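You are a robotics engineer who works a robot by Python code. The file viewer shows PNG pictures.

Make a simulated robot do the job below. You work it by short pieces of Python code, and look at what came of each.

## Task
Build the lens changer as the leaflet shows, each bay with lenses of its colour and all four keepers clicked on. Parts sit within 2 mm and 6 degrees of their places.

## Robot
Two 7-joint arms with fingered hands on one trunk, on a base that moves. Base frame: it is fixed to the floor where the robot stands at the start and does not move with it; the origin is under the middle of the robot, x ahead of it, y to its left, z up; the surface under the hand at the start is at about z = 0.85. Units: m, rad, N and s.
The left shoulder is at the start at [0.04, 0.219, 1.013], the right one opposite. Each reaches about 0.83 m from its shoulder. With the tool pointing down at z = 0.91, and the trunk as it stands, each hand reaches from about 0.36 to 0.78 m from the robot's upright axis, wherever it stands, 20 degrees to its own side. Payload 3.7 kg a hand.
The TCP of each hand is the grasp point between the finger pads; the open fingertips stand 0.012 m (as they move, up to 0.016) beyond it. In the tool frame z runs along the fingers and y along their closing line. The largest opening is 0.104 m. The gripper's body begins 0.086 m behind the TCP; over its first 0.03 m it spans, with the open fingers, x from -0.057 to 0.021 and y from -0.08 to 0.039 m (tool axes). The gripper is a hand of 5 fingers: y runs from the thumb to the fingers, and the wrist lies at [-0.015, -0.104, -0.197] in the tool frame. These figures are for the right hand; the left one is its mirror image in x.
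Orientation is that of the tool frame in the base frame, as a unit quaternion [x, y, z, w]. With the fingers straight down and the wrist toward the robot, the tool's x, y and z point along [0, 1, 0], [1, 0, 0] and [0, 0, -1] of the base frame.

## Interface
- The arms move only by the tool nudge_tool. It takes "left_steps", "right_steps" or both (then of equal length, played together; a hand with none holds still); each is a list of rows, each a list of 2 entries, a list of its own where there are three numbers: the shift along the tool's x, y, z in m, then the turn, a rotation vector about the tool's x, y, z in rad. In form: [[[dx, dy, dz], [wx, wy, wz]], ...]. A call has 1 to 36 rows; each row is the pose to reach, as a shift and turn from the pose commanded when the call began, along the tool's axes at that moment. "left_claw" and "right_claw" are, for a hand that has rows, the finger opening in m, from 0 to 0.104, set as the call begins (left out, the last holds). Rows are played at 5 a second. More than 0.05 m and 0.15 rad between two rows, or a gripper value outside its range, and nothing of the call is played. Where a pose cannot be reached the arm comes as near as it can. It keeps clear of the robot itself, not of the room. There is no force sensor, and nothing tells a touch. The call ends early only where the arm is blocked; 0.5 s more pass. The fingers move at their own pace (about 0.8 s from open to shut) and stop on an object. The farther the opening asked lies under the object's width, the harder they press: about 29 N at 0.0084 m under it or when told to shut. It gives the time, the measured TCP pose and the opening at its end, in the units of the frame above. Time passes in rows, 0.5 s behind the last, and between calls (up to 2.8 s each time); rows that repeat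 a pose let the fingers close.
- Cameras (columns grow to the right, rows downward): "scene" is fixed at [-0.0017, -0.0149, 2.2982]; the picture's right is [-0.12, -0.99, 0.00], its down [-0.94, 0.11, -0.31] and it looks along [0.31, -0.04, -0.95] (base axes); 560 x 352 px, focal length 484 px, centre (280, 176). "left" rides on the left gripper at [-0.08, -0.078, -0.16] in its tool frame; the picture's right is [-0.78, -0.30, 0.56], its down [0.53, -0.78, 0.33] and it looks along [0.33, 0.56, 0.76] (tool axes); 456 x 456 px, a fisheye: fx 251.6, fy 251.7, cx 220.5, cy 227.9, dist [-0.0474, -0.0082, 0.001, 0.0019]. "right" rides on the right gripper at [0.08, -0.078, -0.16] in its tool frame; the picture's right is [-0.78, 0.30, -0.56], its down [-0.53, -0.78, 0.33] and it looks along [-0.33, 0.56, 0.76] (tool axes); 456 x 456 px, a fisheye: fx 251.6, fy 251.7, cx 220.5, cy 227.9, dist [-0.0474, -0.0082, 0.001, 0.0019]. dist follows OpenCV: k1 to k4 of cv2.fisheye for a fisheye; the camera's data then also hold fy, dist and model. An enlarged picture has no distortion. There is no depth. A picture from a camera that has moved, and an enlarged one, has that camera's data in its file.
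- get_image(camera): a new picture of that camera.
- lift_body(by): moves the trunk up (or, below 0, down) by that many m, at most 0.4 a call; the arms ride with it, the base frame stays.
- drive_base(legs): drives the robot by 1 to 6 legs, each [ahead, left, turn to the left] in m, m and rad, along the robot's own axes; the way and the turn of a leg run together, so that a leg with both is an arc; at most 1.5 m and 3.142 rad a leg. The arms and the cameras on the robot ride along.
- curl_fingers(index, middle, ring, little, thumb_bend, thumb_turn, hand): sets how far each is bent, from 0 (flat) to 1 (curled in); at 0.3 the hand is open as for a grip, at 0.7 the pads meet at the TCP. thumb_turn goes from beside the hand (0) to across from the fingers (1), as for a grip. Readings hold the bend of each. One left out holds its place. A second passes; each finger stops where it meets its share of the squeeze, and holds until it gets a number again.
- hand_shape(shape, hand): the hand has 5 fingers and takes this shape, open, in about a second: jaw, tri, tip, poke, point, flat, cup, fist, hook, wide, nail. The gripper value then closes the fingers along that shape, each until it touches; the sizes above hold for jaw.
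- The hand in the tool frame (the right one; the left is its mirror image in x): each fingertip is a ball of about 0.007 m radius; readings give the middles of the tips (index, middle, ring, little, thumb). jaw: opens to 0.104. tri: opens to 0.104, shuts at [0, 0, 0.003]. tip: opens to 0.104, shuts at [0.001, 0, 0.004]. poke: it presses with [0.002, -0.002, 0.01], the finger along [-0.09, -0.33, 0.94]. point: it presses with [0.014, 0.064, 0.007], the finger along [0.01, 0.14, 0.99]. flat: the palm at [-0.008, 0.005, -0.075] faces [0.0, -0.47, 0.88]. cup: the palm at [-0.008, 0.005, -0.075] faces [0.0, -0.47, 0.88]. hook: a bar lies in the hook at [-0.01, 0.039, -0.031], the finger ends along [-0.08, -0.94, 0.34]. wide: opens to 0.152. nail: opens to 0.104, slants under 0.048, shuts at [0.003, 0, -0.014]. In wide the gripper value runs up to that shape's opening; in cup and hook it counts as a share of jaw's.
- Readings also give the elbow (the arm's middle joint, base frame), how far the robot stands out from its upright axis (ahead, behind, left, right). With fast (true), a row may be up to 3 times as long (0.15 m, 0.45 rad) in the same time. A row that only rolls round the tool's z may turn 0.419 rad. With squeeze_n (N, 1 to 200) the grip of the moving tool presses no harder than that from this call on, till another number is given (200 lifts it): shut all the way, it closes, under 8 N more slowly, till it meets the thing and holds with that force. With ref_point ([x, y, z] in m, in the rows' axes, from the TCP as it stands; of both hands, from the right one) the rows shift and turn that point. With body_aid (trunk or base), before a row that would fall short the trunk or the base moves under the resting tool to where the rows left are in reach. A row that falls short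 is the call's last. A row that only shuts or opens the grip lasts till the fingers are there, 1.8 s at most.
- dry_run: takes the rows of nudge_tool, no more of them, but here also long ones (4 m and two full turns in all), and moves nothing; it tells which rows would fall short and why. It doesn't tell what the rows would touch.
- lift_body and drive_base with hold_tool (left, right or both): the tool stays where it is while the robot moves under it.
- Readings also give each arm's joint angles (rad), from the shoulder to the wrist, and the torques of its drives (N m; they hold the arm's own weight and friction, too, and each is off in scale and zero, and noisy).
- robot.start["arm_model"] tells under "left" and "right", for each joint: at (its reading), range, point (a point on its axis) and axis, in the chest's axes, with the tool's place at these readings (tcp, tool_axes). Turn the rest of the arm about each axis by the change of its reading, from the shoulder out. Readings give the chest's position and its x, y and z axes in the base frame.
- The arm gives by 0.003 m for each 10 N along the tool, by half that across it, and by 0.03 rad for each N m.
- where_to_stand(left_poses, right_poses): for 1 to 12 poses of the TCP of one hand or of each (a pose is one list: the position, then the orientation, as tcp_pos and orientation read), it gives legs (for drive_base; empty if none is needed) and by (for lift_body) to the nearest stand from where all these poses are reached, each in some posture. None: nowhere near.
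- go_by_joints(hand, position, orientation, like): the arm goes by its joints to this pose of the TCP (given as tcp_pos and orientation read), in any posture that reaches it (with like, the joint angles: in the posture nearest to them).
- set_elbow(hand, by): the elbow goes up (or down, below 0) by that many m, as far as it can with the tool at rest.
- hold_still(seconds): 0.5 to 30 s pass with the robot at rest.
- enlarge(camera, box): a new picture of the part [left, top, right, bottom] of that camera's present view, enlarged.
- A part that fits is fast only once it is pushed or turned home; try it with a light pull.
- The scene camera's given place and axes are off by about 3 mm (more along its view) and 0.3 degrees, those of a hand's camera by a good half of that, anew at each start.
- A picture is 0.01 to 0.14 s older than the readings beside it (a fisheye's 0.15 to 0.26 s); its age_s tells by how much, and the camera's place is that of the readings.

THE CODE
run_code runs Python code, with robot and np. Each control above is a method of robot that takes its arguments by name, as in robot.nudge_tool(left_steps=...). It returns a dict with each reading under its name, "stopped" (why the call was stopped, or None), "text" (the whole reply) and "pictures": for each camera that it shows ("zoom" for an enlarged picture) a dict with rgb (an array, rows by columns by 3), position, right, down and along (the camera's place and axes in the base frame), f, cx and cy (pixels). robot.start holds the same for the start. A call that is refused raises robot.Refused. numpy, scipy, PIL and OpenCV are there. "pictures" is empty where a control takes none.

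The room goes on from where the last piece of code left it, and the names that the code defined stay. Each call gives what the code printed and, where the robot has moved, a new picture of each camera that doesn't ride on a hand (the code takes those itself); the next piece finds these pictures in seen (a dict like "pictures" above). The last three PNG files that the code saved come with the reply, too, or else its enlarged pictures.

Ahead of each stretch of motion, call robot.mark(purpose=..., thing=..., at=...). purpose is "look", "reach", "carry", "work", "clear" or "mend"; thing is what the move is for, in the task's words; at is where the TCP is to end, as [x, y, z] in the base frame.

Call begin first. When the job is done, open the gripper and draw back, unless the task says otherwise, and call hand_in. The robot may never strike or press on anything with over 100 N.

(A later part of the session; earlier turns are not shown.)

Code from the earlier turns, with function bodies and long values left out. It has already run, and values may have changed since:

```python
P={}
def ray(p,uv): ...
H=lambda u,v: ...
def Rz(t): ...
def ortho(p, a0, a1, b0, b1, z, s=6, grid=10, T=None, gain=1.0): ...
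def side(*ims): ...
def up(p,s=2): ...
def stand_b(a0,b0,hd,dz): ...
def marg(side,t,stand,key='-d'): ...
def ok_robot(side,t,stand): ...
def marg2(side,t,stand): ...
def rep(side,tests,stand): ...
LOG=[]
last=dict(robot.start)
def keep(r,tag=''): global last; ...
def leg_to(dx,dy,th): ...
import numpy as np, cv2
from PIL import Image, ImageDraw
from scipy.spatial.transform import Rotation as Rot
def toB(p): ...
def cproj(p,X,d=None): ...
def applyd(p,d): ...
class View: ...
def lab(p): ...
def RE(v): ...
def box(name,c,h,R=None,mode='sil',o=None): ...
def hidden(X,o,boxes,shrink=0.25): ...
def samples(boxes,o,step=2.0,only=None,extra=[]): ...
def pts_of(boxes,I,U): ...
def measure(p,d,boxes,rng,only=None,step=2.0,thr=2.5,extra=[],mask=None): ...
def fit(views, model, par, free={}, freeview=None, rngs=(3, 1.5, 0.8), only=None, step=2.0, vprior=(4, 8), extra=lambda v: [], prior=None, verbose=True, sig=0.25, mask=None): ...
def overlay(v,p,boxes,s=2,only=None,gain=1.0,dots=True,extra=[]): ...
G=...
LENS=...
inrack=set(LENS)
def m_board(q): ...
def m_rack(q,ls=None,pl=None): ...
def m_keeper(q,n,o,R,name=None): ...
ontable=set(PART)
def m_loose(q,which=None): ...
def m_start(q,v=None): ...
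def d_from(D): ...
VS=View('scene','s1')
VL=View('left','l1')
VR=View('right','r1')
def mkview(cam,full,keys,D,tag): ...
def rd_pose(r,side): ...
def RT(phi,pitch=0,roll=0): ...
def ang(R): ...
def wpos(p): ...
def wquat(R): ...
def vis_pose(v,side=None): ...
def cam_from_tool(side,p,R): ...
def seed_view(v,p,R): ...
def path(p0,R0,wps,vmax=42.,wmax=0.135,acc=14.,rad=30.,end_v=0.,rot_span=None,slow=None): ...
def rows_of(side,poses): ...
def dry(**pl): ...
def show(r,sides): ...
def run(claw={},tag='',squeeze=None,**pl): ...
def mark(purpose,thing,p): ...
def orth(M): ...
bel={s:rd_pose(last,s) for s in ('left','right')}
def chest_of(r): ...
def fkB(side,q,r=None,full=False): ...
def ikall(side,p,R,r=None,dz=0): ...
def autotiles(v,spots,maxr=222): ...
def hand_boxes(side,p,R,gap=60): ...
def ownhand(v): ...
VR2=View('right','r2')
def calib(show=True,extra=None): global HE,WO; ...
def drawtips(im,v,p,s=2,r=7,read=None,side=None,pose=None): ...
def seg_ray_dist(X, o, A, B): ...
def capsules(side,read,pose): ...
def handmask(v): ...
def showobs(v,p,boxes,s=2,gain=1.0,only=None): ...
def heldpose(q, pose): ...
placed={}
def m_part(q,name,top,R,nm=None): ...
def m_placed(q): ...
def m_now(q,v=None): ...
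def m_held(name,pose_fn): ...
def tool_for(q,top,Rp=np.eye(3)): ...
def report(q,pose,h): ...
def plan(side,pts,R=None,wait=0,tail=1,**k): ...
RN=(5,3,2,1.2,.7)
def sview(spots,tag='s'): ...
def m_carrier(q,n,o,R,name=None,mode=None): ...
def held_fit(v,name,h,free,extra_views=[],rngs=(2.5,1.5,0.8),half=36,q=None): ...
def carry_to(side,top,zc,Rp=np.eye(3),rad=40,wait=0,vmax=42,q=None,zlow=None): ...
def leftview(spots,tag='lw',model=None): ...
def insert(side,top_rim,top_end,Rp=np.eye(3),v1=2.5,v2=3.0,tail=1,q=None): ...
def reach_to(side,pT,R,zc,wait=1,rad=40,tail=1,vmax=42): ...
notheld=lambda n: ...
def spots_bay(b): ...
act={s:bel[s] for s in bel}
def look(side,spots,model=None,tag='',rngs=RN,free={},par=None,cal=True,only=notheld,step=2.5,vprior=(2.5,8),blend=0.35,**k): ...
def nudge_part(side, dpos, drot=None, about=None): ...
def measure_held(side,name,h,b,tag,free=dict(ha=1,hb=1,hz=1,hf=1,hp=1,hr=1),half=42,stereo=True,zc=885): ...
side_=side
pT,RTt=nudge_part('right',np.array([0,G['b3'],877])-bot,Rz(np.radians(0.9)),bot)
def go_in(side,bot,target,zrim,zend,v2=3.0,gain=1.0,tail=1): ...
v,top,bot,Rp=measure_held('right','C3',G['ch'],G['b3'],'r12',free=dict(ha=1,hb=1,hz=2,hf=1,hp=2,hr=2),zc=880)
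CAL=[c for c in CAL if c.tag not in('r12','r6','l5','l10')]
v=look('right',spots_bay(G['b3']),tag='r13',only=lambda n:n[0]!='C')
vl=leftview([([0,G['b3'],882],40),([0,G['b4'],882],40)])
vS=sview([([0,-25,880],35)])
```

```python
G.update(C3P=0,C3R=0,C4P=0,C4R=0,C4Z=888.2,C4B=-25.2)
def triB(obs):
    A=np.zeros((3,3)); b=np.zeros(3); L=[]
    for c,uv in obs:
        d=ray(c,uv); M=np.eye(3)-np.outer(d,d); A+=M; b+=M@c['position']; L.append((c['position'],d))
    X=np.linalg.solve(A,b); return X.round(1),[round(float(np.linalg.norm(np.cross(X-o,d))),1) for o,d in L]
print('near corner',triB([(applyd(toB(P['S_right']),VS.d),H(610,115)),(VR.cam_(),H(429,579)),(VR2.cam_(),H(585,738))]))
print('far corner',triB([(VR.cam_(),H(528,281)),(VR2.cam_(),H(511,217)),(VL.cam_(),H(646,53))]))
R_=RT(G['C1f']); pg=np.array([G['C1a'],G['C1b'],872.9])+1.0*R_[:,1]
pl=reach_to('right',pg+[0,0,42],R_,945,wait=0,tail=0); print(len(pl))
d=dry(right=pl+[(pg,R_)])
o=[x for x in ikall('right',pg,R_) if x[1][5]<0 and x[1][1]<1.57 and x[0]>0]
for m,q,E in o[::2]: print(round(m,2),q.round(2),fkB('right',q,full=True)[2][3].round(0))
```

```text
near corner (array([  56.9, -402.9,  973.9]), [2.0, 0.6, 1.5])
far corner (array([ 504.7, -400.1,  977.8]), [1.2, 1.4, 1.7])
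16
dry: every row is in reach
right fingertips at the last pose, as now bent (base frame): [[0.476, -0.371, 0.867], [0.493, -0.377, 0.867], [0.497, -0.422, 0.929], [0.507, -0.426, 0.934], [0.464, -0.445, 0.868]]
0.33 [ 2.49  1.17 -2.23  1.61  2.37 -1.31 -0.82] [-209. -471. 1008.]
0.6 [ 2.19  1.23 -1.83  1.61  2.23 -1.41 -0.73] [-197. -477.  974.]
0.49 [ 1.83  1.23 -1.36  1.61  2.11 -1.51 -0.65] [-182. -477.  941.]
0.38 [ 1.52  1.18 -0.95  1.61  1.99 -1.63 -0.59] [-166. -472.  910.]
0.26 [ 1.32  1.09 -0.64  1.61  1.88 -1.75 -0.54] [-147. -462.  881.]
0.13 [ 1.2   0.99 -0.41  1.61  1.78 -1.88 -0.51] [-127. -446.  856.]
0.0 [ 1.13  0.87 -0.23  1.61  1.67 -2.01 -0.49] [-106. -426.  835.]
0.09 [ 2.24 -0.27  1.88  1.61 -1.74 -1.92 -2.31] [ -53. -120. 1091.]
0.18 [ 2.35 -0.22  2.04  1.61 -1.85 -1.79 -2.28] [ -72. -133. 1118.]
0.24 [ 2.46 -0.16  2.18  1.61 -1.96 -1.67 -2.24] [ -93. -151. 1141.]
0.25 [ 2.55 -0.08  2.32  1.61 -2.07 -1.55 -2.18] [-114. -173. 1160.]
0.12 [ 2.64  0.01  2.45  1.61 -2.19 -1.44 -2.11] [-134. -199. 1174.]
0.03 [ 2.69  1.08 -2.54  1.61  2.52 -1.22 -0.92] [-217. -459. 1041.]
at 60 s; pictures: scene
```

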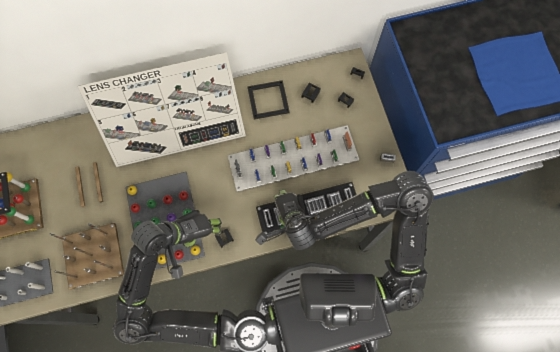

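```python
mark('reach','one-slot carrier',pg)
r=run(right=pl,tag='R hover C1')
r=keep(robot.hand_shape(shape='tip',hand='right'),'shape'); print(r['right_fingertips'],r['right_bend'])
v=look('right',[([0,-125,875],35),([0,-85,875],35),([93,-287,865],35),([150,-170,880],55),([140,-75,880],45),([0,0,880],45)],tag='r14')
p=v.around([G['C1a'],G['C1b'],895],60,35); drawtips(overlay(v,p,m_now(G)),v,p).save('b.png'); overlay(v,v.full,m_now(G),1).save('a.png')
```

```text
NOTE ["right joints allow a turn about the tool's z of: [3.316, -0.873]"]
right t 64.3 read [  91.1 -287.6  913.8] [66.31 -0.24 -0.08] bel [  93.7 -285.8  914.9] [66.39  0.    0.  ] gap 0.0582 q [ 2.    1.18 -1.45  1.54  2.16 -1.58 -0.63] elb [-177. -471.  966.] chz 0.9029
[[0.0013, 0.0568, 0.0016], [-0.0097, -0.0044, -0.0416], [-0.0249, -0.007, -0.056], [-0.0357, -0.0077, -0.0626], [-0.0008, -0.059, 0.0024]] [0.3, 0.9, 0.95, 0.96, 0.33, 0.97]
right r14 n 2045 of 2105 med|e| 0.14 in.4 0.97 d [ 1.13  1.81 -1.04  2.29 -4.06  1.14]
vis [  93.41 -285.62  914.43] [66.51 -0.34 -0.21] vis-bel [-0.31  0.19 -0.47] [ 0.22 -0.33  0.12]
at 65 s; pictures: scene, b.png, a.png
```

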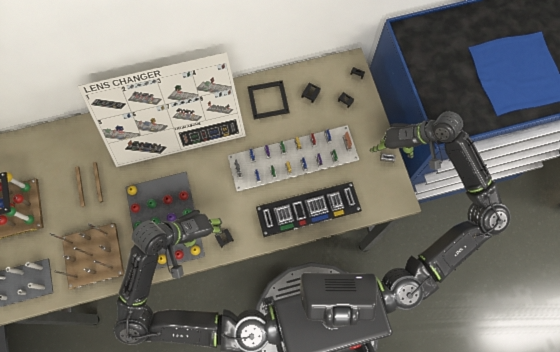

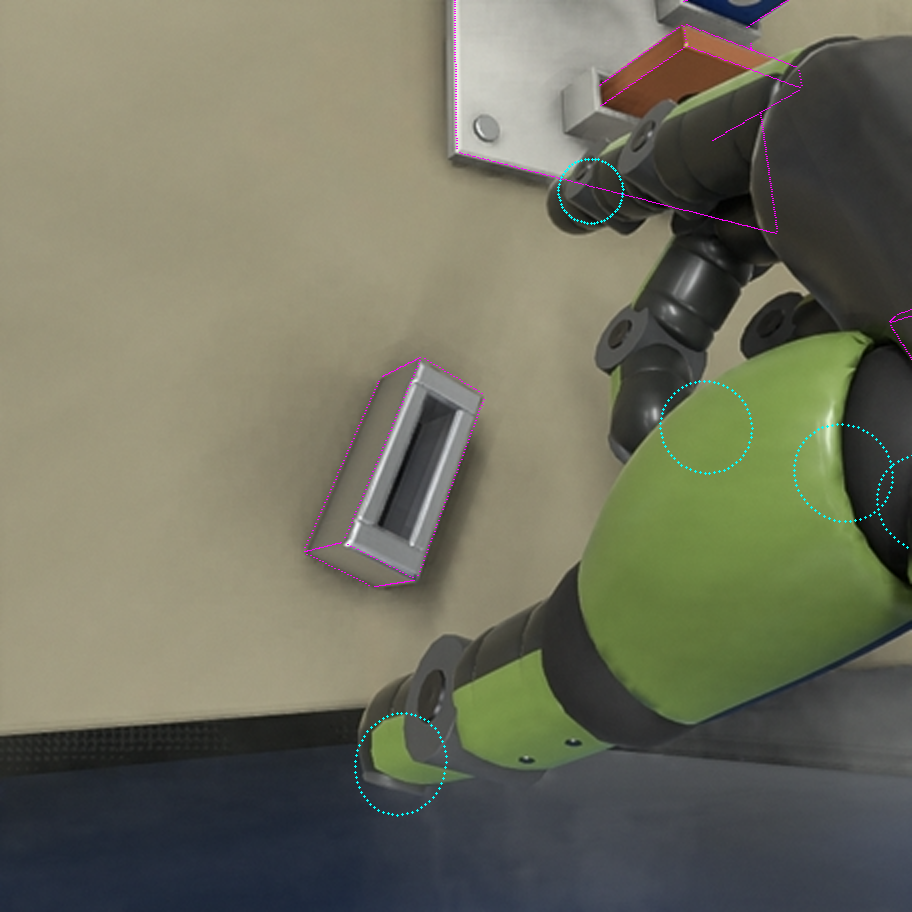

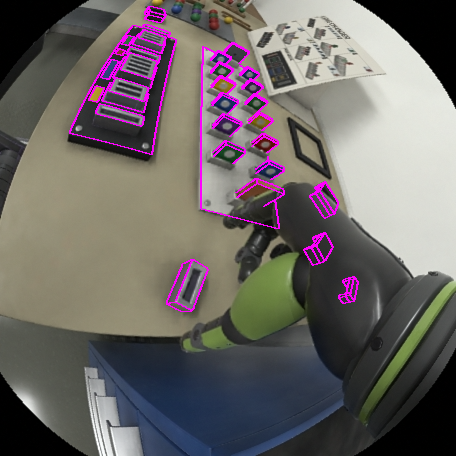

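```python
def settle(): return keep(robot.hold_still(seconds=0.5),'settle')
pg=np.array([G['C1a'],G['C1b'],873.0])+0.7*R_[:,1]
r=run(right=plan('right',[pg],vmax=12,acc=6,tail=0),claw={'right':60},tag='R at C1'); print(r['right_fingertips'])
r=run(right=[bel['right']],claw={'right':0},squeeze=18,tag='R grip C1'); print(r['right_fingertips'])
ontable.discard('C1')
G.update(ha=-1,hb=0,hz=2,hf=0,hp=0,hr=0)
v=look('right',[([0,-125,875],35),([0,-85,875],35),([150,-170,880],55),([140,-75,880],45),([0,0,880],45)],tag='r15',model=m_held('C1',vis_pose))
G['hz']=G['zt']+20.8-bel['right'][0][2]
pt,mh=held_fit(v,'C1',G['ch'],dict(ha=2,hb=2,hz=.7,hf=3,hp=2,hr=2),half=36)
drawtips(showobs(v,pt,mh(G,v)),v,pt).save('b.png')
```

```text
NOTE ["right joints allow a turn about the tool's z of: [3.665, -1.571]"]
right t 66.9 read [  91.3 -286.4  871.6] [66.31 -0.24 -0.08] bel [  93.6 -286.1  873. ] [66.43 -0.12 -0.07] gap 0.0604 q [ 1.91  1.24 -1.46  1.63  2.13 -1.48 -0.66] elb [-186. -481.  946.] chz 0.9029
[[0.0001, 0.0376, 0.0042], [-0.0091, -0.0028, -0.0469], [-0.0252, -0.0072, -0.0546], [-0.0357, -0.0077, -0.0626], [-0.0008, -0.0383, 0.0034]]
NOTE ["right joints allow a turn about the tool's z of: [3.665, -1.571]"]
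right t 68.6 read [  91.6 -286.3  871.6] [66.31 -0.24 -0.08] bel [  93.6 -286.1  873. ] [66.43 -0.12 -0.07] gap 0.0362 q [ 1.91  1.24 -1.46  1.63  2.13 -1.48 -0.66] elb [-186. -481.  946.] chz 0.9029
[[-0.0013, 0.0247, 0.0037], [-0.0087, -0.0031, -0.0524], [-0.0254, -0.0067, -0.0606], [-0.0363, -0.0073, -0.0656], [-0.0001, -0.0279, 0.0025]]
right r15 n 2502 of 2558 med|e| 0.14 in.4 0.95 d [ 2.33  3.13 -1.68  0.56 -2.    2.9 ]
vis [  93.77 -284.43  872.76] [66.53 -0.26 -0.19] vis-bel [ 0.16  1.66 -0.24] [ 0.08 -0.17  0.1 ]
right r15 n 93 of 108 med|e| 0.07 in.4 0.94 d [ 2.33  3.13 -1.68  0.56 -2.    2.9 ]
ha=-2.26(0.46) hb=-1.17(0.29) hz=1.56(0.55) hf=0.50(0.77) hp=0.48(1.47) hr=1.89(0.59)
part top [  93.93 -286.97  874.31] bottom [  93.33 -286.81  853.62] ypr [67.02  0.22  1.69]
at 69 s; pictures: scene, b.png
```

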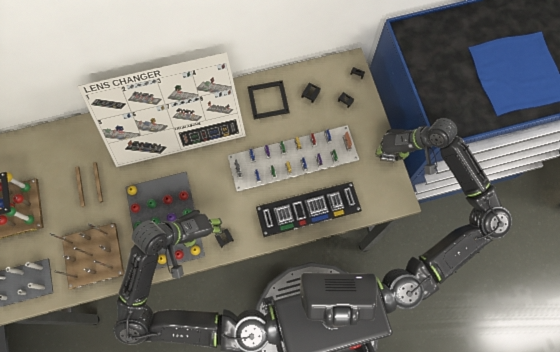

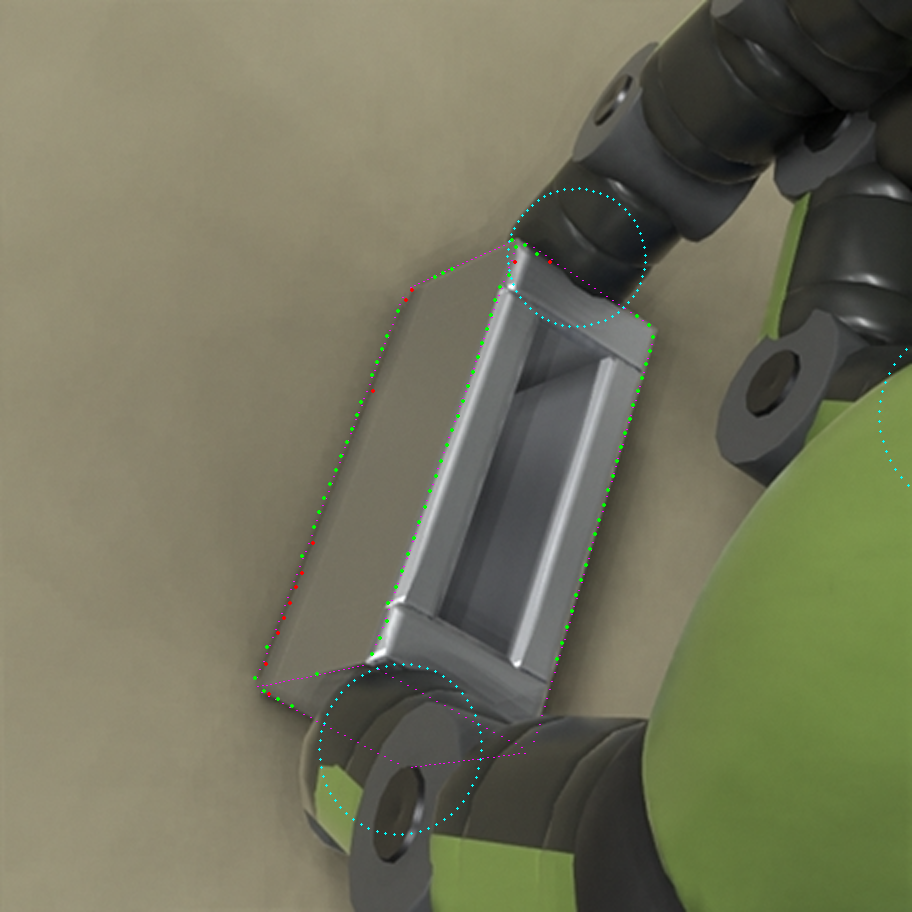

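```python
G.update(hf=0,hp=0.3,hr=0.3,hb=-1.0,ha=-2.0,hz=1.9)
mark('carry','one-slot carrier',[0,G['b1'],885])
pl=carry_to('right',[0,G['b1'],879+G['ch']],945)[:-1]; print(len(pl))
d=dry(right=pl); assert d['text'].startswith('every')
r=run(right=pl,tag='R over bay1'); settle()
v,top,bot,Rp=measure_held('right','C1',G['ch'],G['b1'],'r16',free=dict(ha=1,hb=1,hz=1,hf=3,hp=2,hr=3),half=36)
```

```text
17
dry: every row is in reach
right fingertips at the last pose, as now bent (base frame): [[0.364, -0.107, 0.893], [0.337, -0.119, 0.949], [0.336, -0.135, 0.957], [0.337, -0.146, 0.963], [0.312, -0.114, 0.893]]
NOTE ["right joints allow a turn about the tool's z of: [2.094, -4.014]"]
right t 73.3 read [  1.8  28.  897.3] [ 0.01 -0.39 -0.27] bel [  2.   31.1 898.2] [ 0.  -0.3 -0.3] gap 0.037 q [ 2.42  0.35 -1.64  2.1   1.73 -1.48  1.73] elb [ -96. -277. 1130.] chz 0.903
right r16 n 1177 of 1217 med|e| 0.12 in.4 0.94 d [4.73 0.82 0.3  0.92 0.43 0.68]
vis [  3.56  28.94 898.54] [ 0.17 -0.37 -0.38] vis-bel [ 1.55 -2.14  0.32] [-0.08 -0.07  0.17]
left lw n 935 of 1005 med|e| 0.09 in.4 0.97 d [-0.86  1.32  3.32 -2.93 -1.97  1.78]
right r16 n 312 of 316 med|e| 0.06 in.4 0.99 d [4.73 0.82 0.3  0.92 0.43 0.68]
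left lw n 183 of 189 med|e| 0.14 in.4 0.98 d [-0.86  1.32  3.32 -2.93 -1.97  1.78]
ha=-1.83(0.09) hb=-0.26(0.06) hz=1.06(0.08) hf=2.43(0.22) hp=0.70(0.33) hr=0.21(0.18)
part top [  1.73  28.68 899.6 ] bottom [  1.6   28.61 878.9 ] ypr [ 2.6   0.35 -0.18]
at 74 s; pictures: scene, a.png
```

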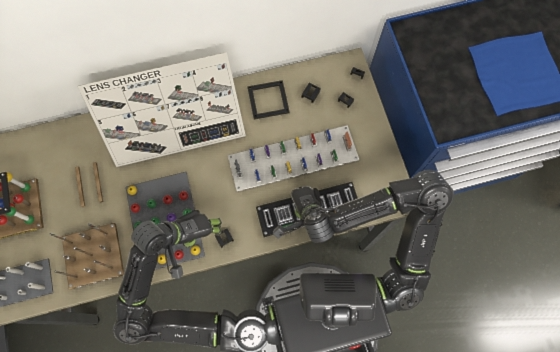

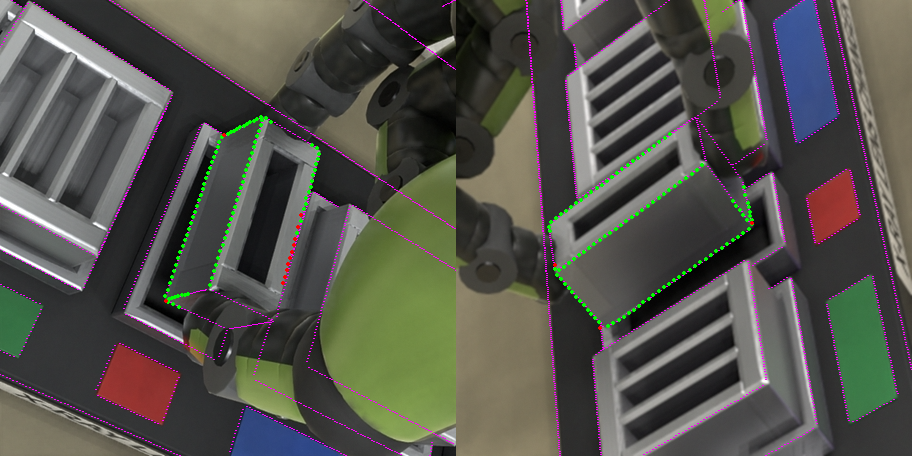

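```python
pT,RTt=nudge_part('right',np.array([0,G['b1'],876.8])-bot,Rz(np.radians(-2.6)),bot)
r=run(right=plan('right',[pT],RTt,vmax=3,acc=3,tail=0),tag='R rim bay1'); settle()
v,top,bot,Rp=measure_held('right','C1',G['ch'],G['b1'],'r17',free=dict(ha=1,hb=1,hz=1,hf=3,hp=2,hr=3),half=36)
ypr=Rot.from_matrix(Rp).as_euler('ZYX',degrees=True)
if abs(ypr[0])<1.2 and np.hypot(bot[0],bot[1]-G['b1'])<2:
    r=run(right=go_in('right',bot,[0,G['b1']],876.2,867.5,tail=0),tag='R seat bay1'); settle()
    v,top,bot,Rp=measure_held('right','C1',G['ch'],G['b1'],'r18',free=dict(ha=1,hb=1,hz=2,hf=1,hp=2,hr=2),zc=880,half=36)
```

```text
NOTE ["right joints allow a turn about the tool's z of: [2.094, -4.189]"]
right t 74.4 read [ -1.   29.1 894.4] [-2.75 -0.47 -0.35] bel [  2.   30.3 896.4] [-2.54 -0.32 -0.33] gap 0.037 q [ 2.43  0.33 -1.65  2.09  1.74 -1.5   1.78] elb [-100. -270. 1133.] chz 0.903
right r17 n 1134 of 1159 med|e| 0.13 in.4 0.95 d [ 4.81  0.33 -1.69 -0.39  1.77 -0.62]
vis [  1.35  29.75 896.86] [-2.65 -0.38 -0.52] vis-bel [-0.62 -0.57  0.41] [-0.19 -0.04 -0.11]
left lw n 930 of 1007 med|e| 0.09 in.4 0.97 d [-0.81  1.39  3.35 -3.04 -1.79  1.85]
right r17 n 307 of 311 med|e| 0.06 in.4 0.99 d [ 4.81  0.33 -1.69 -0.39  1.77 -0.62]
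left lw n 195 of 200 med|e| 0.10 in.4 0.95 d [-0.81  1.39  3.35 -3.04 -1.79  1.85]
ha=-2.19(0.08) hb=1.07(0.07) hz=0.90(0.10) hf=-1.56(0.19) hp=0.11(0.34) hr=1.41(0.19)
part top [ -0.79  30.93 897.73] bottom [ -0.67  31.25 877.03] ypr [-4.21 -0.28  0.91]
at 75 s; pictures: scene, a.png
```

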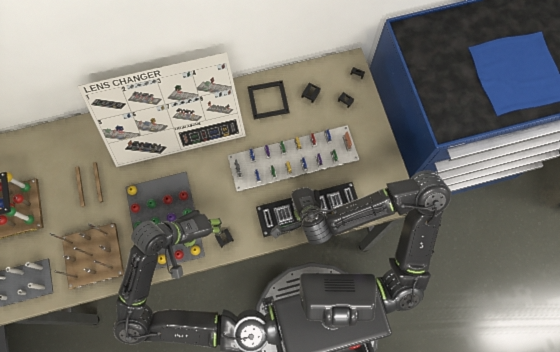

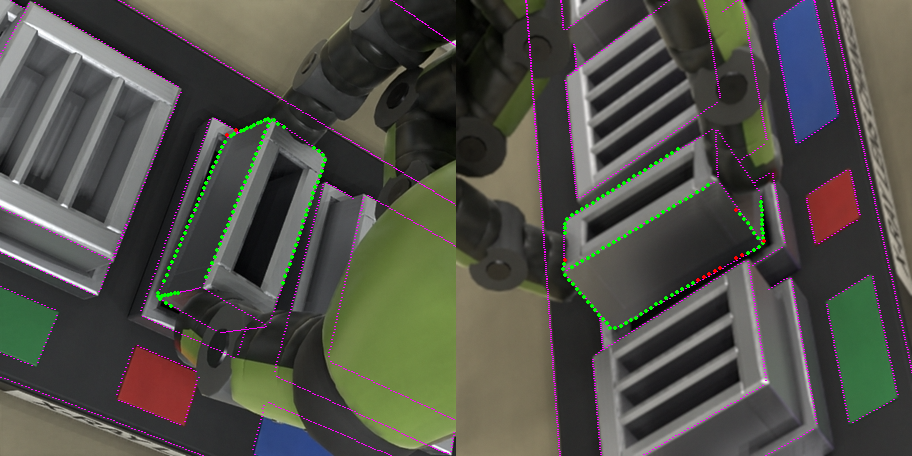

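```python
for l in LOG[-7:]: print(l['tag'],l['t'],l['right_fingertips'][0],l['right_fingertips'][4],l['right_bend'],l['right_finger_gap'])
v16=[c for c in CAL if c.tag=='r16'][0]
side_(up(v16.tiles[-1],1),up(v.tiles[-1],1)).resize((1824,912),Image.LANCZOS).save('a.png')
```

```text
shape 65.2 [0.0013, 0.0568, 0.0016] [-0.0008, -0.059, 0.0024] [0.3, 0.9, 0.95, 0.96, 0.33, 0.97] 0.1039
R at C1 66.9 [0.0001, 0.0376, 0.0042] [-0.0008, -0.0383, 0.0034] [0.46, 0.93, 0.95, 0.96, 0.46, 1.0] 0.0604
R grip C1 68.6 [-0.0013, 0.0247, 0.0037] [-0.0001, -0.0279, 0.0025] [0.56, 0.96, 0.98, 0.99, 0.55, 1.0] 0.0362
R over bay1 73.3 [0.0014, 0.0252, 0.0035] [-0.0001, -0.0279, 0.0025] [0.56, 1.0, 1.0, 1.0, 0.55, 1.0] 0.037
settle 73.8 [0.0014, 0.0252, 0.0035] [-0.0001, -0.0279, 0.0025] [0.56, 1.0, 1.0, 1.0, 0.55, 1.0] 0.037
R rim bay1 74.4 [0.0014, 0.0252, 0.0035] [0.001, -0.0277, 0.0034] [0.56, 1.0, 1.0, 1.0, 0.55, 1.0] 0.037
settle 74.9 [0.0002, 0.0255, 0.0043] [0.0031, -0.0273, 0.0031] [0.56, 1.0, 1.0, 1.0, 0.55, 0.99] 0.036
at 75 s; pictures: a.png
```

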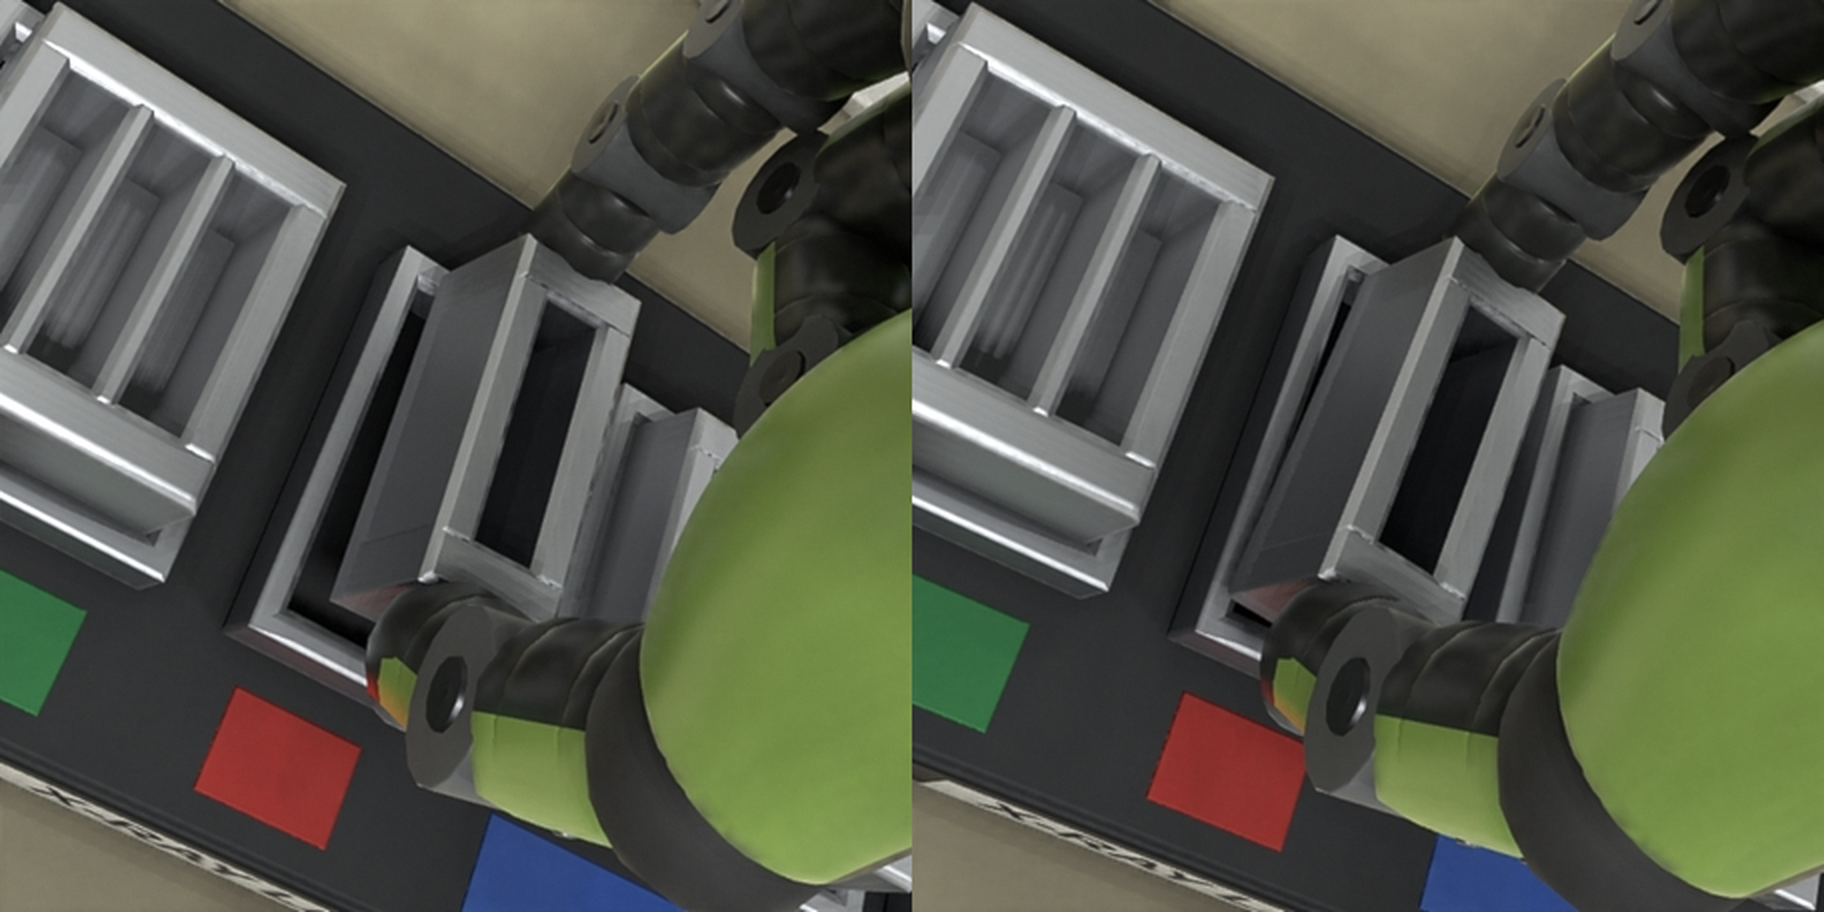

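```python
r=run(right=[bel['right']],claw={'right':0},squeeze=8,tag='R ease'); print(r['right_fingertips'],r['right_bend']); r=settle(); print(r['right_fingertips'],r['right_bend'],r['right_finger_gap'])
v,top,bot,Rp=measure_held('right','C1',G['ch'],G['b1'],'r18',free=dict(ha=1,hb=1,hz=1,hf=3,hp=2,hr=3),half=36)
```

```text
NOTE ["right joints allow a turn about the tool's z of: [2.094, -4.189]"]
right t 75.6 read [ -0.8  29.  894.6] [-2.75 -0.47 -0.35] bel [  1.4  29.8 896.9] [-2.58 -0.34 -0.39] gap 0.0362 q [ 2.43  0.33 -1.65  2.09  1.74 -1.5   1.78] elb [-100. -270. 1133.] chz 0.903
[[-0.0018, 0.0251, 0.0036], [-0.0091, -0.0021, -0.0588], [-0.025, -0.0038, -0.0649], [-0.0366, -0.0055, -0.071], [0.0011, -0.0278, 0.0026]] [0.56, 1.0, 1.0, 1.0, 0.55, 1.0]
[[-0.0002, 0.0248, 0.0047], [-0.0091, -0.0021, -0.0588], [-0.025, -0.0038, -0.0649], [-0.0366, -0.0055, -0.071], [0.0008, -0.0289, 0.0026]] [0.56, 1.0, 1.0, 1.0, 0.55, 1.0] 0.0386
right r18 n 1145 of 1169 med|e| 0.13 in.4 0.95 d [ 4.91  0.41 -1.56 -0.5   1.64 -0.47]
vis [  1.45  29.76 896.98] [-2.65 -0.38 -0.51] vis-bel [0.1  0.01 0.12] [-0.12 -0.03 -0.07]
left lw n 925 of 1003 med|e| 0.09 in.4 0.97 d [-0.83  1.32  3.34 -3.05 -1.86  1.77]
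right r18 n 317 of 322 med|e| 0.06 in.4 0.93 d [ 4.91  0.41 -1.56 -0.5   1.64 -0.47]
left lw n 186 of 201 med|e| 0.12 in.4 0.98 d [-0.83  1.32  3.34 -3.05 -1.86  1.77]
ha=-2.62(0.09) hb=-0.82(0.07) hz=1.19(0.10) hf=-0.83(0.21) hp=-0.04(0.36) hr=0.02(0.18)
part top [ -1.22  29.07 898.16] bottom [ -1.07  28.89 877.46] ypr [-3.47 -0.43 -0.48]
at 76 s; pictures: scene, a.png
```

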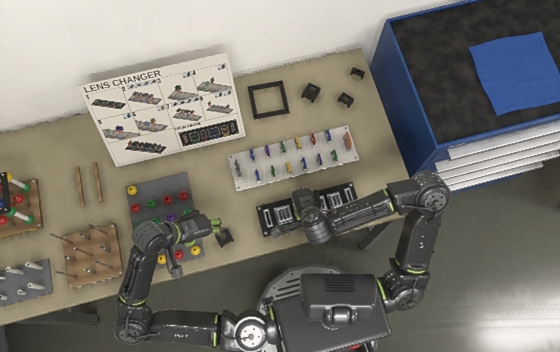

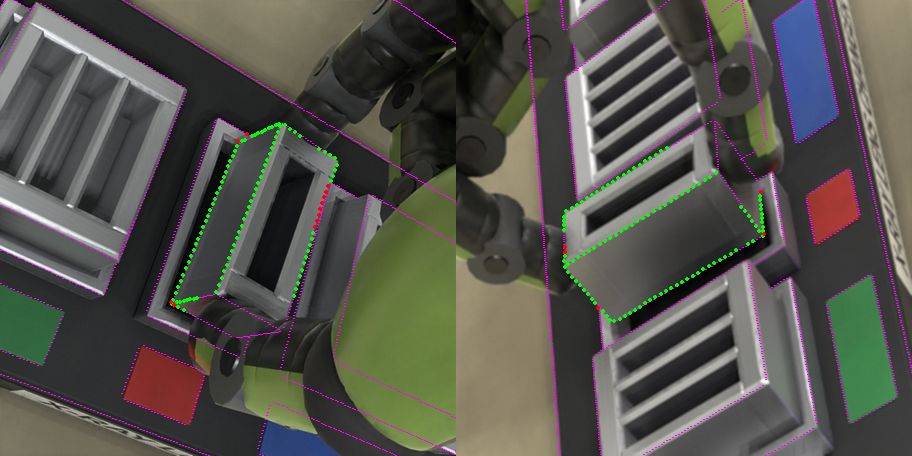

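```python
def quick_held(side,name,h,half=36,free=dict(ha=1.5,hb=1.5,hz=.3,hf=3,hp=2,hr=3),pose=None):
    v=View(side,'q'); seed_view(v,*(pose or act[side])); q=dict(G); po=vis_pose(v)
    pt=v.around(heldpose(q,po)[0]-[0,0,h/2],half,h/2+6); mh=m_held(name,lambda v:po)
    fit([v],mh,q,free=free,freeview=[],rngs=(2.5,1.5,.8),only=lambda n:n.startswith('held'),mask=handmask,step=1.5,verbose=False)
    print(last['t'],{k:round(q[k],2) for k in free},last[side+'_fingertips'][0],last[side+'_fingertips'][4],last[side+'_finger_gap']); return q
for i in range(3):
    settle(); quick_held('right','C1',G['ch'])
up(View('right').full,1).save('a.png')
```

```text
76.6 {'ha': -2.79, 'hb': -0.88, 'hz': 1.07, 'hf': 0.2, 'hp': -0.22, 'hr': 0.11} [-0.0002, 0.0248, 0.0047] [0.0001, -0.0291, 0.0029] 0.0372
77.1 {'ha': -2.49, 'hb': -1.16, 'hz': 1.05, 'hf': 0.16, 'hp': 0.02, 'hr': -0.16} [-0.0002, 0.0248, 0.0047] [0.0001, -0.0291, 0.0029] 0.0372
77.6 {'ha': -2.49, 'hb': -1.16, 'hz': 1.05, 'hf': 0.14, 'hp': 0.04, 'hr': -0.15} [-0.0002, 0.0248, 0.0047] [0.0001, -0.0291, 0.0029] 0.0372
at 78 s; pictures: scene, a.png
```

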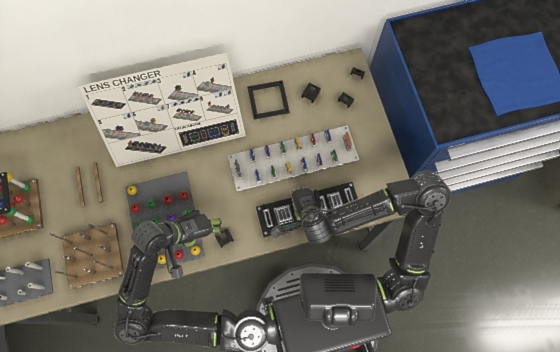

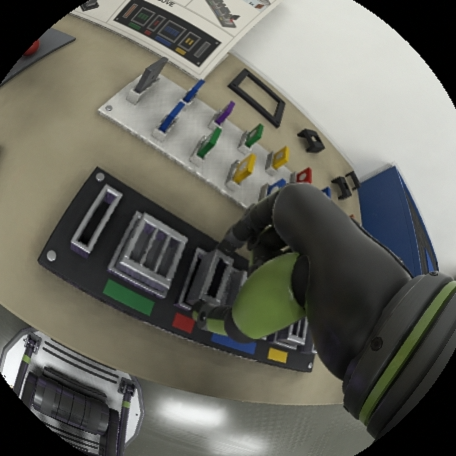

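```python
G.update(ha=-2.49,hb=-1.16,hz=1.05,hf=0.15,hp=0.03,hr=-0.15); top,Rp=report(G,act['right'],G['ch']); bot=top-Rp@[0,0,G['ch']]
pT,RTt=nudge_part('right',np.array([0,G['b1'],876.5])-bot,Rz(np.radians(2.5)),bot)
r=run(right=plan('right',[pT],RTt,vmax=3,acc=3,tail=0),tag='R rim bay1'); settle()
v,top,bot,Rp=measure_held('right','C1',G['ch'],G['b1'],'r19',free=dict(ha=1,hb=1,hz=1,hf=3,hp=2,hr=3),half=36)
ypr=Rot.from_matrix(Rp).as_euler('ZYX',degrees=True)
if abs(ypr[0])<1.2 and np.hypot(bot[0],bot[1]-G['b1'])<2:
    r=run(right=go_in('right',bot,[0,G['b1']],876.0,867.5,tail=0),tag='R seat bay1'); settle()
    v,top,bot,Rp=measure_held('right','C1',G['ch'],G['b1'],'r20',free=dict(ha=1,hb=1,hz=2,hf=1,hp=2,hr=2),zc=880,half=36)
```

```text
part top [ -1.1   28.73 898.02] bottom [ -0.98  28.48 877.32] ypr [-2.5  -0.35 -0.66]
NOTE ["right joints allow a turn about the tool's z of: [2.094, -4.189]"]
right t 78.4 read [  1.2  31.7 894.5] [-0.22 -0.53 -0.61] bel [  2.4  31.5 896.2] [-0.1  -0.36 -0.43] gap 0.0372 q [ 2.42  0.34 -1.65  2.1   1.72 -1.48  1.74] elb [ -96. -273. 1130.] chz 0.903
right r19 n 1120 of 1152 med|e| 0.13 in.4 0.95 d [ 5.02  0.17  0.06 -1.11 -0.45 -1.26]
vis [  3.05  32.23 895.24] [-0.18 -0.42 -0.71] vis-bel [ 0.67  0.77 -0.91] [-0.27 -0.07 -0.08]
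left lw n 922 of 998 med|e| 0.09 in.4 0.97 d [-0.82  1.35  3.34 -3.09 -1.8   1.79]
right r19 n 294 of 308 med|e| 0.06 in.4 0.99 d [ 5.02  0.17  0.06 -1.11 -0.45 -1.26]
left lw n 197 of 200 med|e| 0.14 in.4 0.89 d [-0.82  1.35  3.34 -3.09 -1.8   1.79]
ha=-2.39(0.10) hb=-1.35(0.07) hz=0.70(0.10) hf=0.41(0.23) hp=-0.29(0.36) hr=-0.09(0.19)
part top [  0.64  30.9  895.95] bottom [  0.9   30.61 875.25] ypr [ 0.24 -0.71 -0.8 ]
NOTE ["right joints allow a turn about the tool's z of: [2.094, -4.189]"]
right t 80.0 read [  0.4  31.3 886.7] [-0.31 -0.45 -0.52] bel [  2.1  31.7 887.5] [-0.13 -0.38 -0.53] gap 0.0384 q [ 2.41  0.33 -1.66  2.12  1.71 -1.47  1.77] elb [ -93. -274. 1128.] chz 0.903
right r20 n 1148 of 1174 med|e| 0.12 in.4 0.96 d [ 5.15  0.29 -1.19 -1.6   1.31  1.66]
vis [  2.12  31.38 888.18] [-0.23 -0.41 -0.71] vis-bel [-0.03 -0.32  0.69] [-0.18 -0.03 -0.11]
left lw n 905 of 967 med|e| 0.10 in.4 0.95 d [-0.95  1.27  3.54 -2.46 -2.31  1.84]
right r20 n 195 of 207 med|e| 0.06 in.4 0.96 d [ 5.15  0.29 -1.19 -1.6   1.31  1.66]
left lw n 118 of 125 med|e| 0.10 in.4 0.96 d [-0.95  1.27  3.54 -2.46 -2.31  1.84]
ha=-2.19(0.12) hb=-1.61(0.08) hz=0.98(0.10) hf=1.50(0.30) hp=0.07(0.42) hr=-0.43(0.31)
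part top [ -0.08  29.8  889.16] bottom [  0.05  29.38 868.47] ypr [ 1.27 -0.32 -1.15]
at 80 s; pictures: scene, a.png
```

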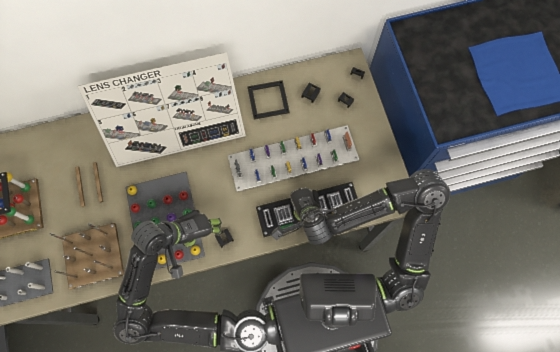

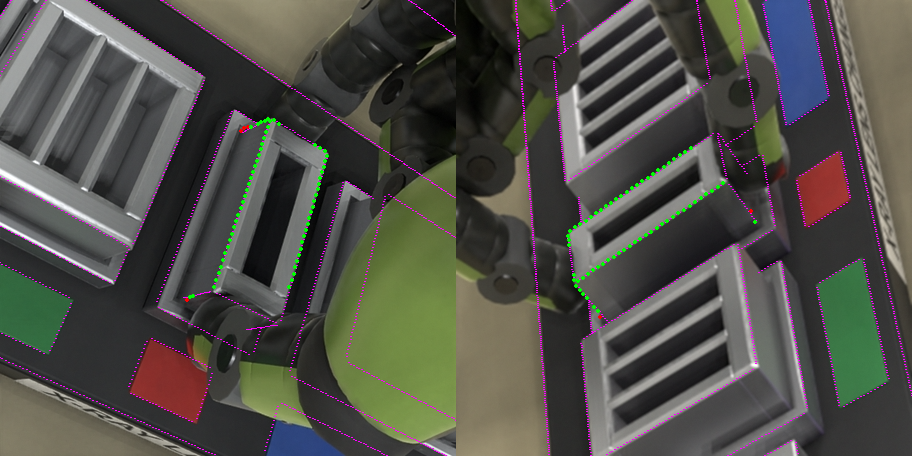

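```python
placed['C1']=1; G.update(C1A=0,C1B=29.8,C1Z=888.2,C1F=0.5,C1P=0,C1R=0)
LH=G['zl']-G['zr']
def lens_xy(key): return np.array([G['ra']+(35 if key[0]=='f' else -35),G['rb']+key[1]])
def grasp_pt(key): return np.r_[lens_xy(key)+[2.0,0.9],G['zl']-2.0]
def spots_rack(key):
    a,b=lens_xy(key); return [([a,b,885],35),([175,b+60,880],60),([140,b+20,880],40),([0,min(b+50,110),880],50)]+([([175,b+140,880],60)] if b<60 else [([175,185,880],45)])
def reach_lens(key,zc=940,claw=46,wait=1):
    pg=grasp_pt(key); mark('reach',LENS[key]+' lens',pg)
    pl=reach_to('right',pg+[0,0,19],RT(0),zc,wait=wait,rad=28,tail=0)
    d=robot.dry_run(right_steps=rows_of('right',pl+[(pg,RT(0))])); assert d['text'].startswith('every'),d['text']
    r=run(right=pl,claw={'right':claw},tag='R hover %s%d'%key); settle()
    return look('right',spots_rack(key),tag='h%s%d'%key)
key=('n',75)
v=reach_lens(key,zc=935,claw=54)
p=v.around(np.r_[lens_xy(key),897],38,22); drawtips(overlay(v,p,m_now(G)),v,p).save('b.png')
vl=leftview([([0,G['b3'],882],40),([0,G['b1'],882],30)]); vS=sview([([0,G['b%d'%n],882],33) for n in (3,1,4,2)]); vS.others=[]
up(vS.around([0,0,880],[45,140],10)).save('a.png')
```

```text
NOTE ["right joints allow a turn about the tool's z of: [1.222, -2.443]"]
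right t 84.5 read [139.2  74.7 910.8] [-0.31 -0.01  0.16] bel [142.   75.9 911.8] [ 0.  0. -0.] gap 0.0552 q [ 2.25  0.17 -1.74  1.55  1.61 -1.41  1.38] elb [ -53. -223. 1102.] chz 0.9018
right hn75 n 590 of 607 med|e| 0.06 in.4 0.98 d [ 3.66  0.05 -2.37 -1.02 -1.1  -0.86]
vis [141.72  76.17 911.12] [-0.16 -0.04  0.2 ] vis-bel [-0.24  0.26 -0.7 ] [ 0.2  -0.04 -0.16]
left lw n 1135 of 1167 med|e| 0.17 in.4 0.96 d [-1.28  1.97  3.47 -1.69 -2.87  2.37]
at 85 s; pictures: scene, b.png, a.png
```

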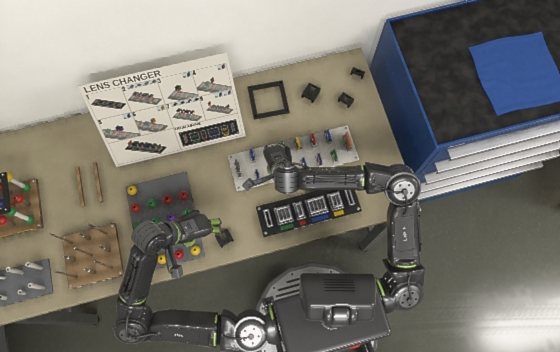

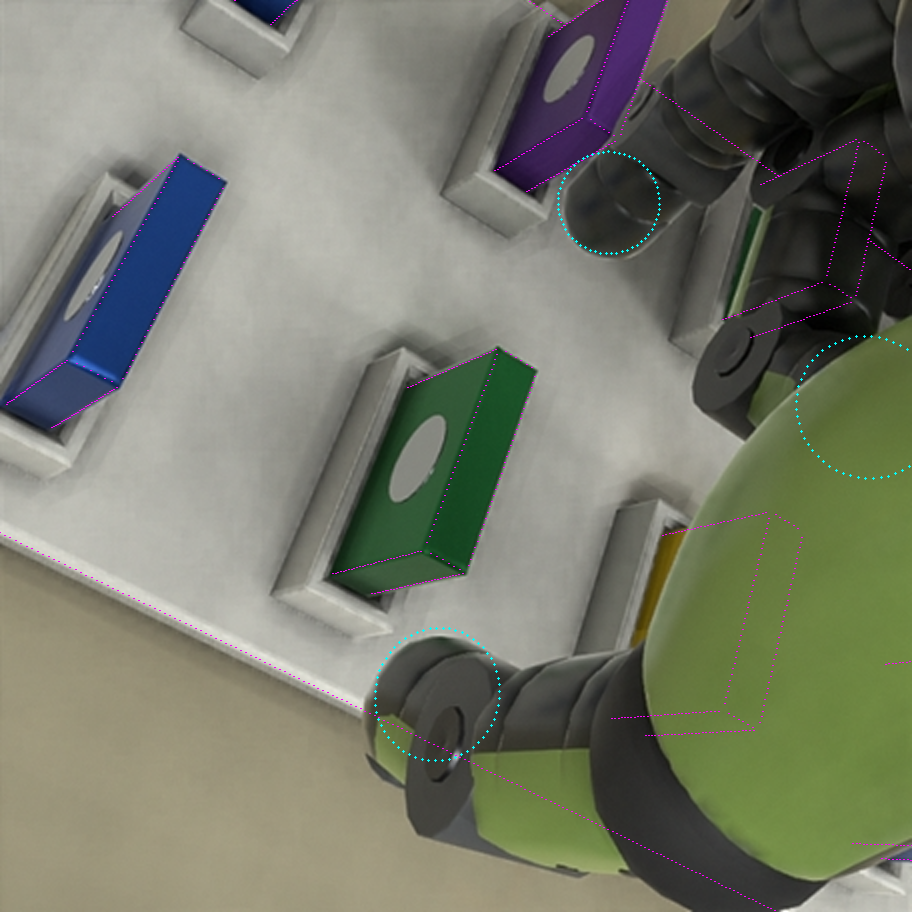

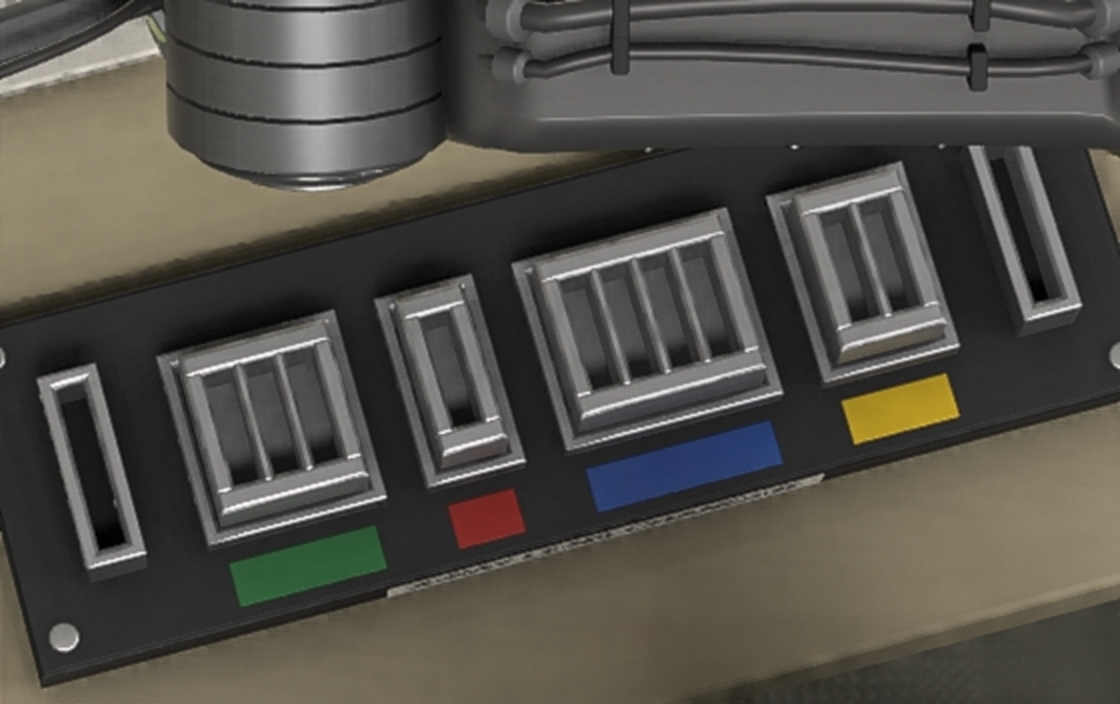

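```python
Tb=lambda X:np.c_[X[:,0]*1000,X[:,1]*1000,X[:,2]]
v19=[c for c in CAL if c.tag=='r19'][0]
ims=[ortho(vS.cam_(vS.tiles[i]),-26,26,G['b%d'%n]-9-n*5.5,G['b%d'%n]+9+n*5.5,888.2,s=8,T=Tb,grid=5) for i,n in enumerate((3,1,4,2))]
side_(*ims).save('a.png')
def grip_lens(key):
    pg=grasp_pt(key)
    r=run(right=plan('right',[pg],vmax=8,acc=5,tail=0),claw={'right':44},tag='R at lens')
    r=run(right=[bel['right']],claw={'right':0},squeeze=8,tag='R grip lens'); print(r['right_fingertips'][0],r['right_fingertips'][4])
    inrack.discard(key); return r
r=grip_lens(key)
G.update(ha=-2.2,hb=-1,hz=2,hf=0,hp=0,hr=0)
def m_part(q,name,top,R,nm=None):
    k=name[0]
    if k=='C': return m_carrier(q,int(name[1]),top-R@[0,0,q['ch']],R,nm)
    if k=='K': return m_keeper(q,int(name[1]),top-R@[0,0,q['kh']],R,nm)
    if k=='L': return [box(nm or name,[0,0,-LH/2],[q['lw'],q['lt'],LH/2],R,'all:c' if nm=='held' else 'sil:c',top)]
    if k=='P': h=q['zp']-q['zr']; return [box(nm or name,[0,0,-h/2],[q['pw'],q['pt'],h/2],R,'all' if nm=='held' else 'sil',top)]
v=look('right',spots_rack(key),tag='g1',model=m_held('L',vis_pose))
G['hz']=G['zl']-act['right'][0][2]
pt,mh=held_fit(v,'L',LH,dict(ha=2,hb=2,hz=.3,hf=3,hp=3,hr=3),half=26)
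drawtips(showobs(v,pt,mh(G,v)),v,pt).save('b.png')
```

```text
NOTE ["right joints allow a turn about the tool's z of: [1.222, -2.443]"]
right t 86.1 read [139.4  73.9 892. ] [-0.31 -0.01  0.16] bel [142.   75.9 892.8] [-0.05 -0.01  0.07] gap 0.0437 q [ 2.23  0.18 -1.75  1.6   1.58 -1.39  1.42] elb [ -48. -223. 1092.] chz 0.9018
NOTE ["right joints allow a turn about the tool's z of: [1.222, -2.443]"]
right t 87.8 read [139.7  74.1 892.1] [-0.31 -0.01  0.16] bel [142.   75.9 892.8] [-0.05 -0.01  0.07] gap 0.0247 q [ 2.23  0.18 -1.75  1.59  1.58 -1.39  1.42] elb [ -48. -223. 1092.] chz 0.9018
[0.0009, 0.0176, 0.0039] [-0.0004, -0.0225, 0.0028]
right g1 n 495 of 501 med|e| 0.05 in.4 0.98 d [ 4.85 -0.45 -1.92  0.28 -2.24 -0.64]
vis [141.41  75.28 893.36] [-0.15 -0.09  0.18] vis-bel [-0.55 -0.64  0.54] [ 0.11 -0.08 -0.09]
right g1 n 121 of 184 med|e| 0.06 in.4 0.94 d [ 4.85 -0.45 -1.92  0.28 -2.24 -0.64]
ha=-3.02(0.41) hb=-0.27(0.18) hz=1.49(0.30) hf=1.13(1.02) hp=-2.14(1.92) hr=-0.19(1.76)
part top [138.39  75.01 894.85] bottom [139.81  75.03 858.58] ypr [ 0.98 -2.24 -0.  ]
at 88 s; pictures: scene, a.png, b.png
```

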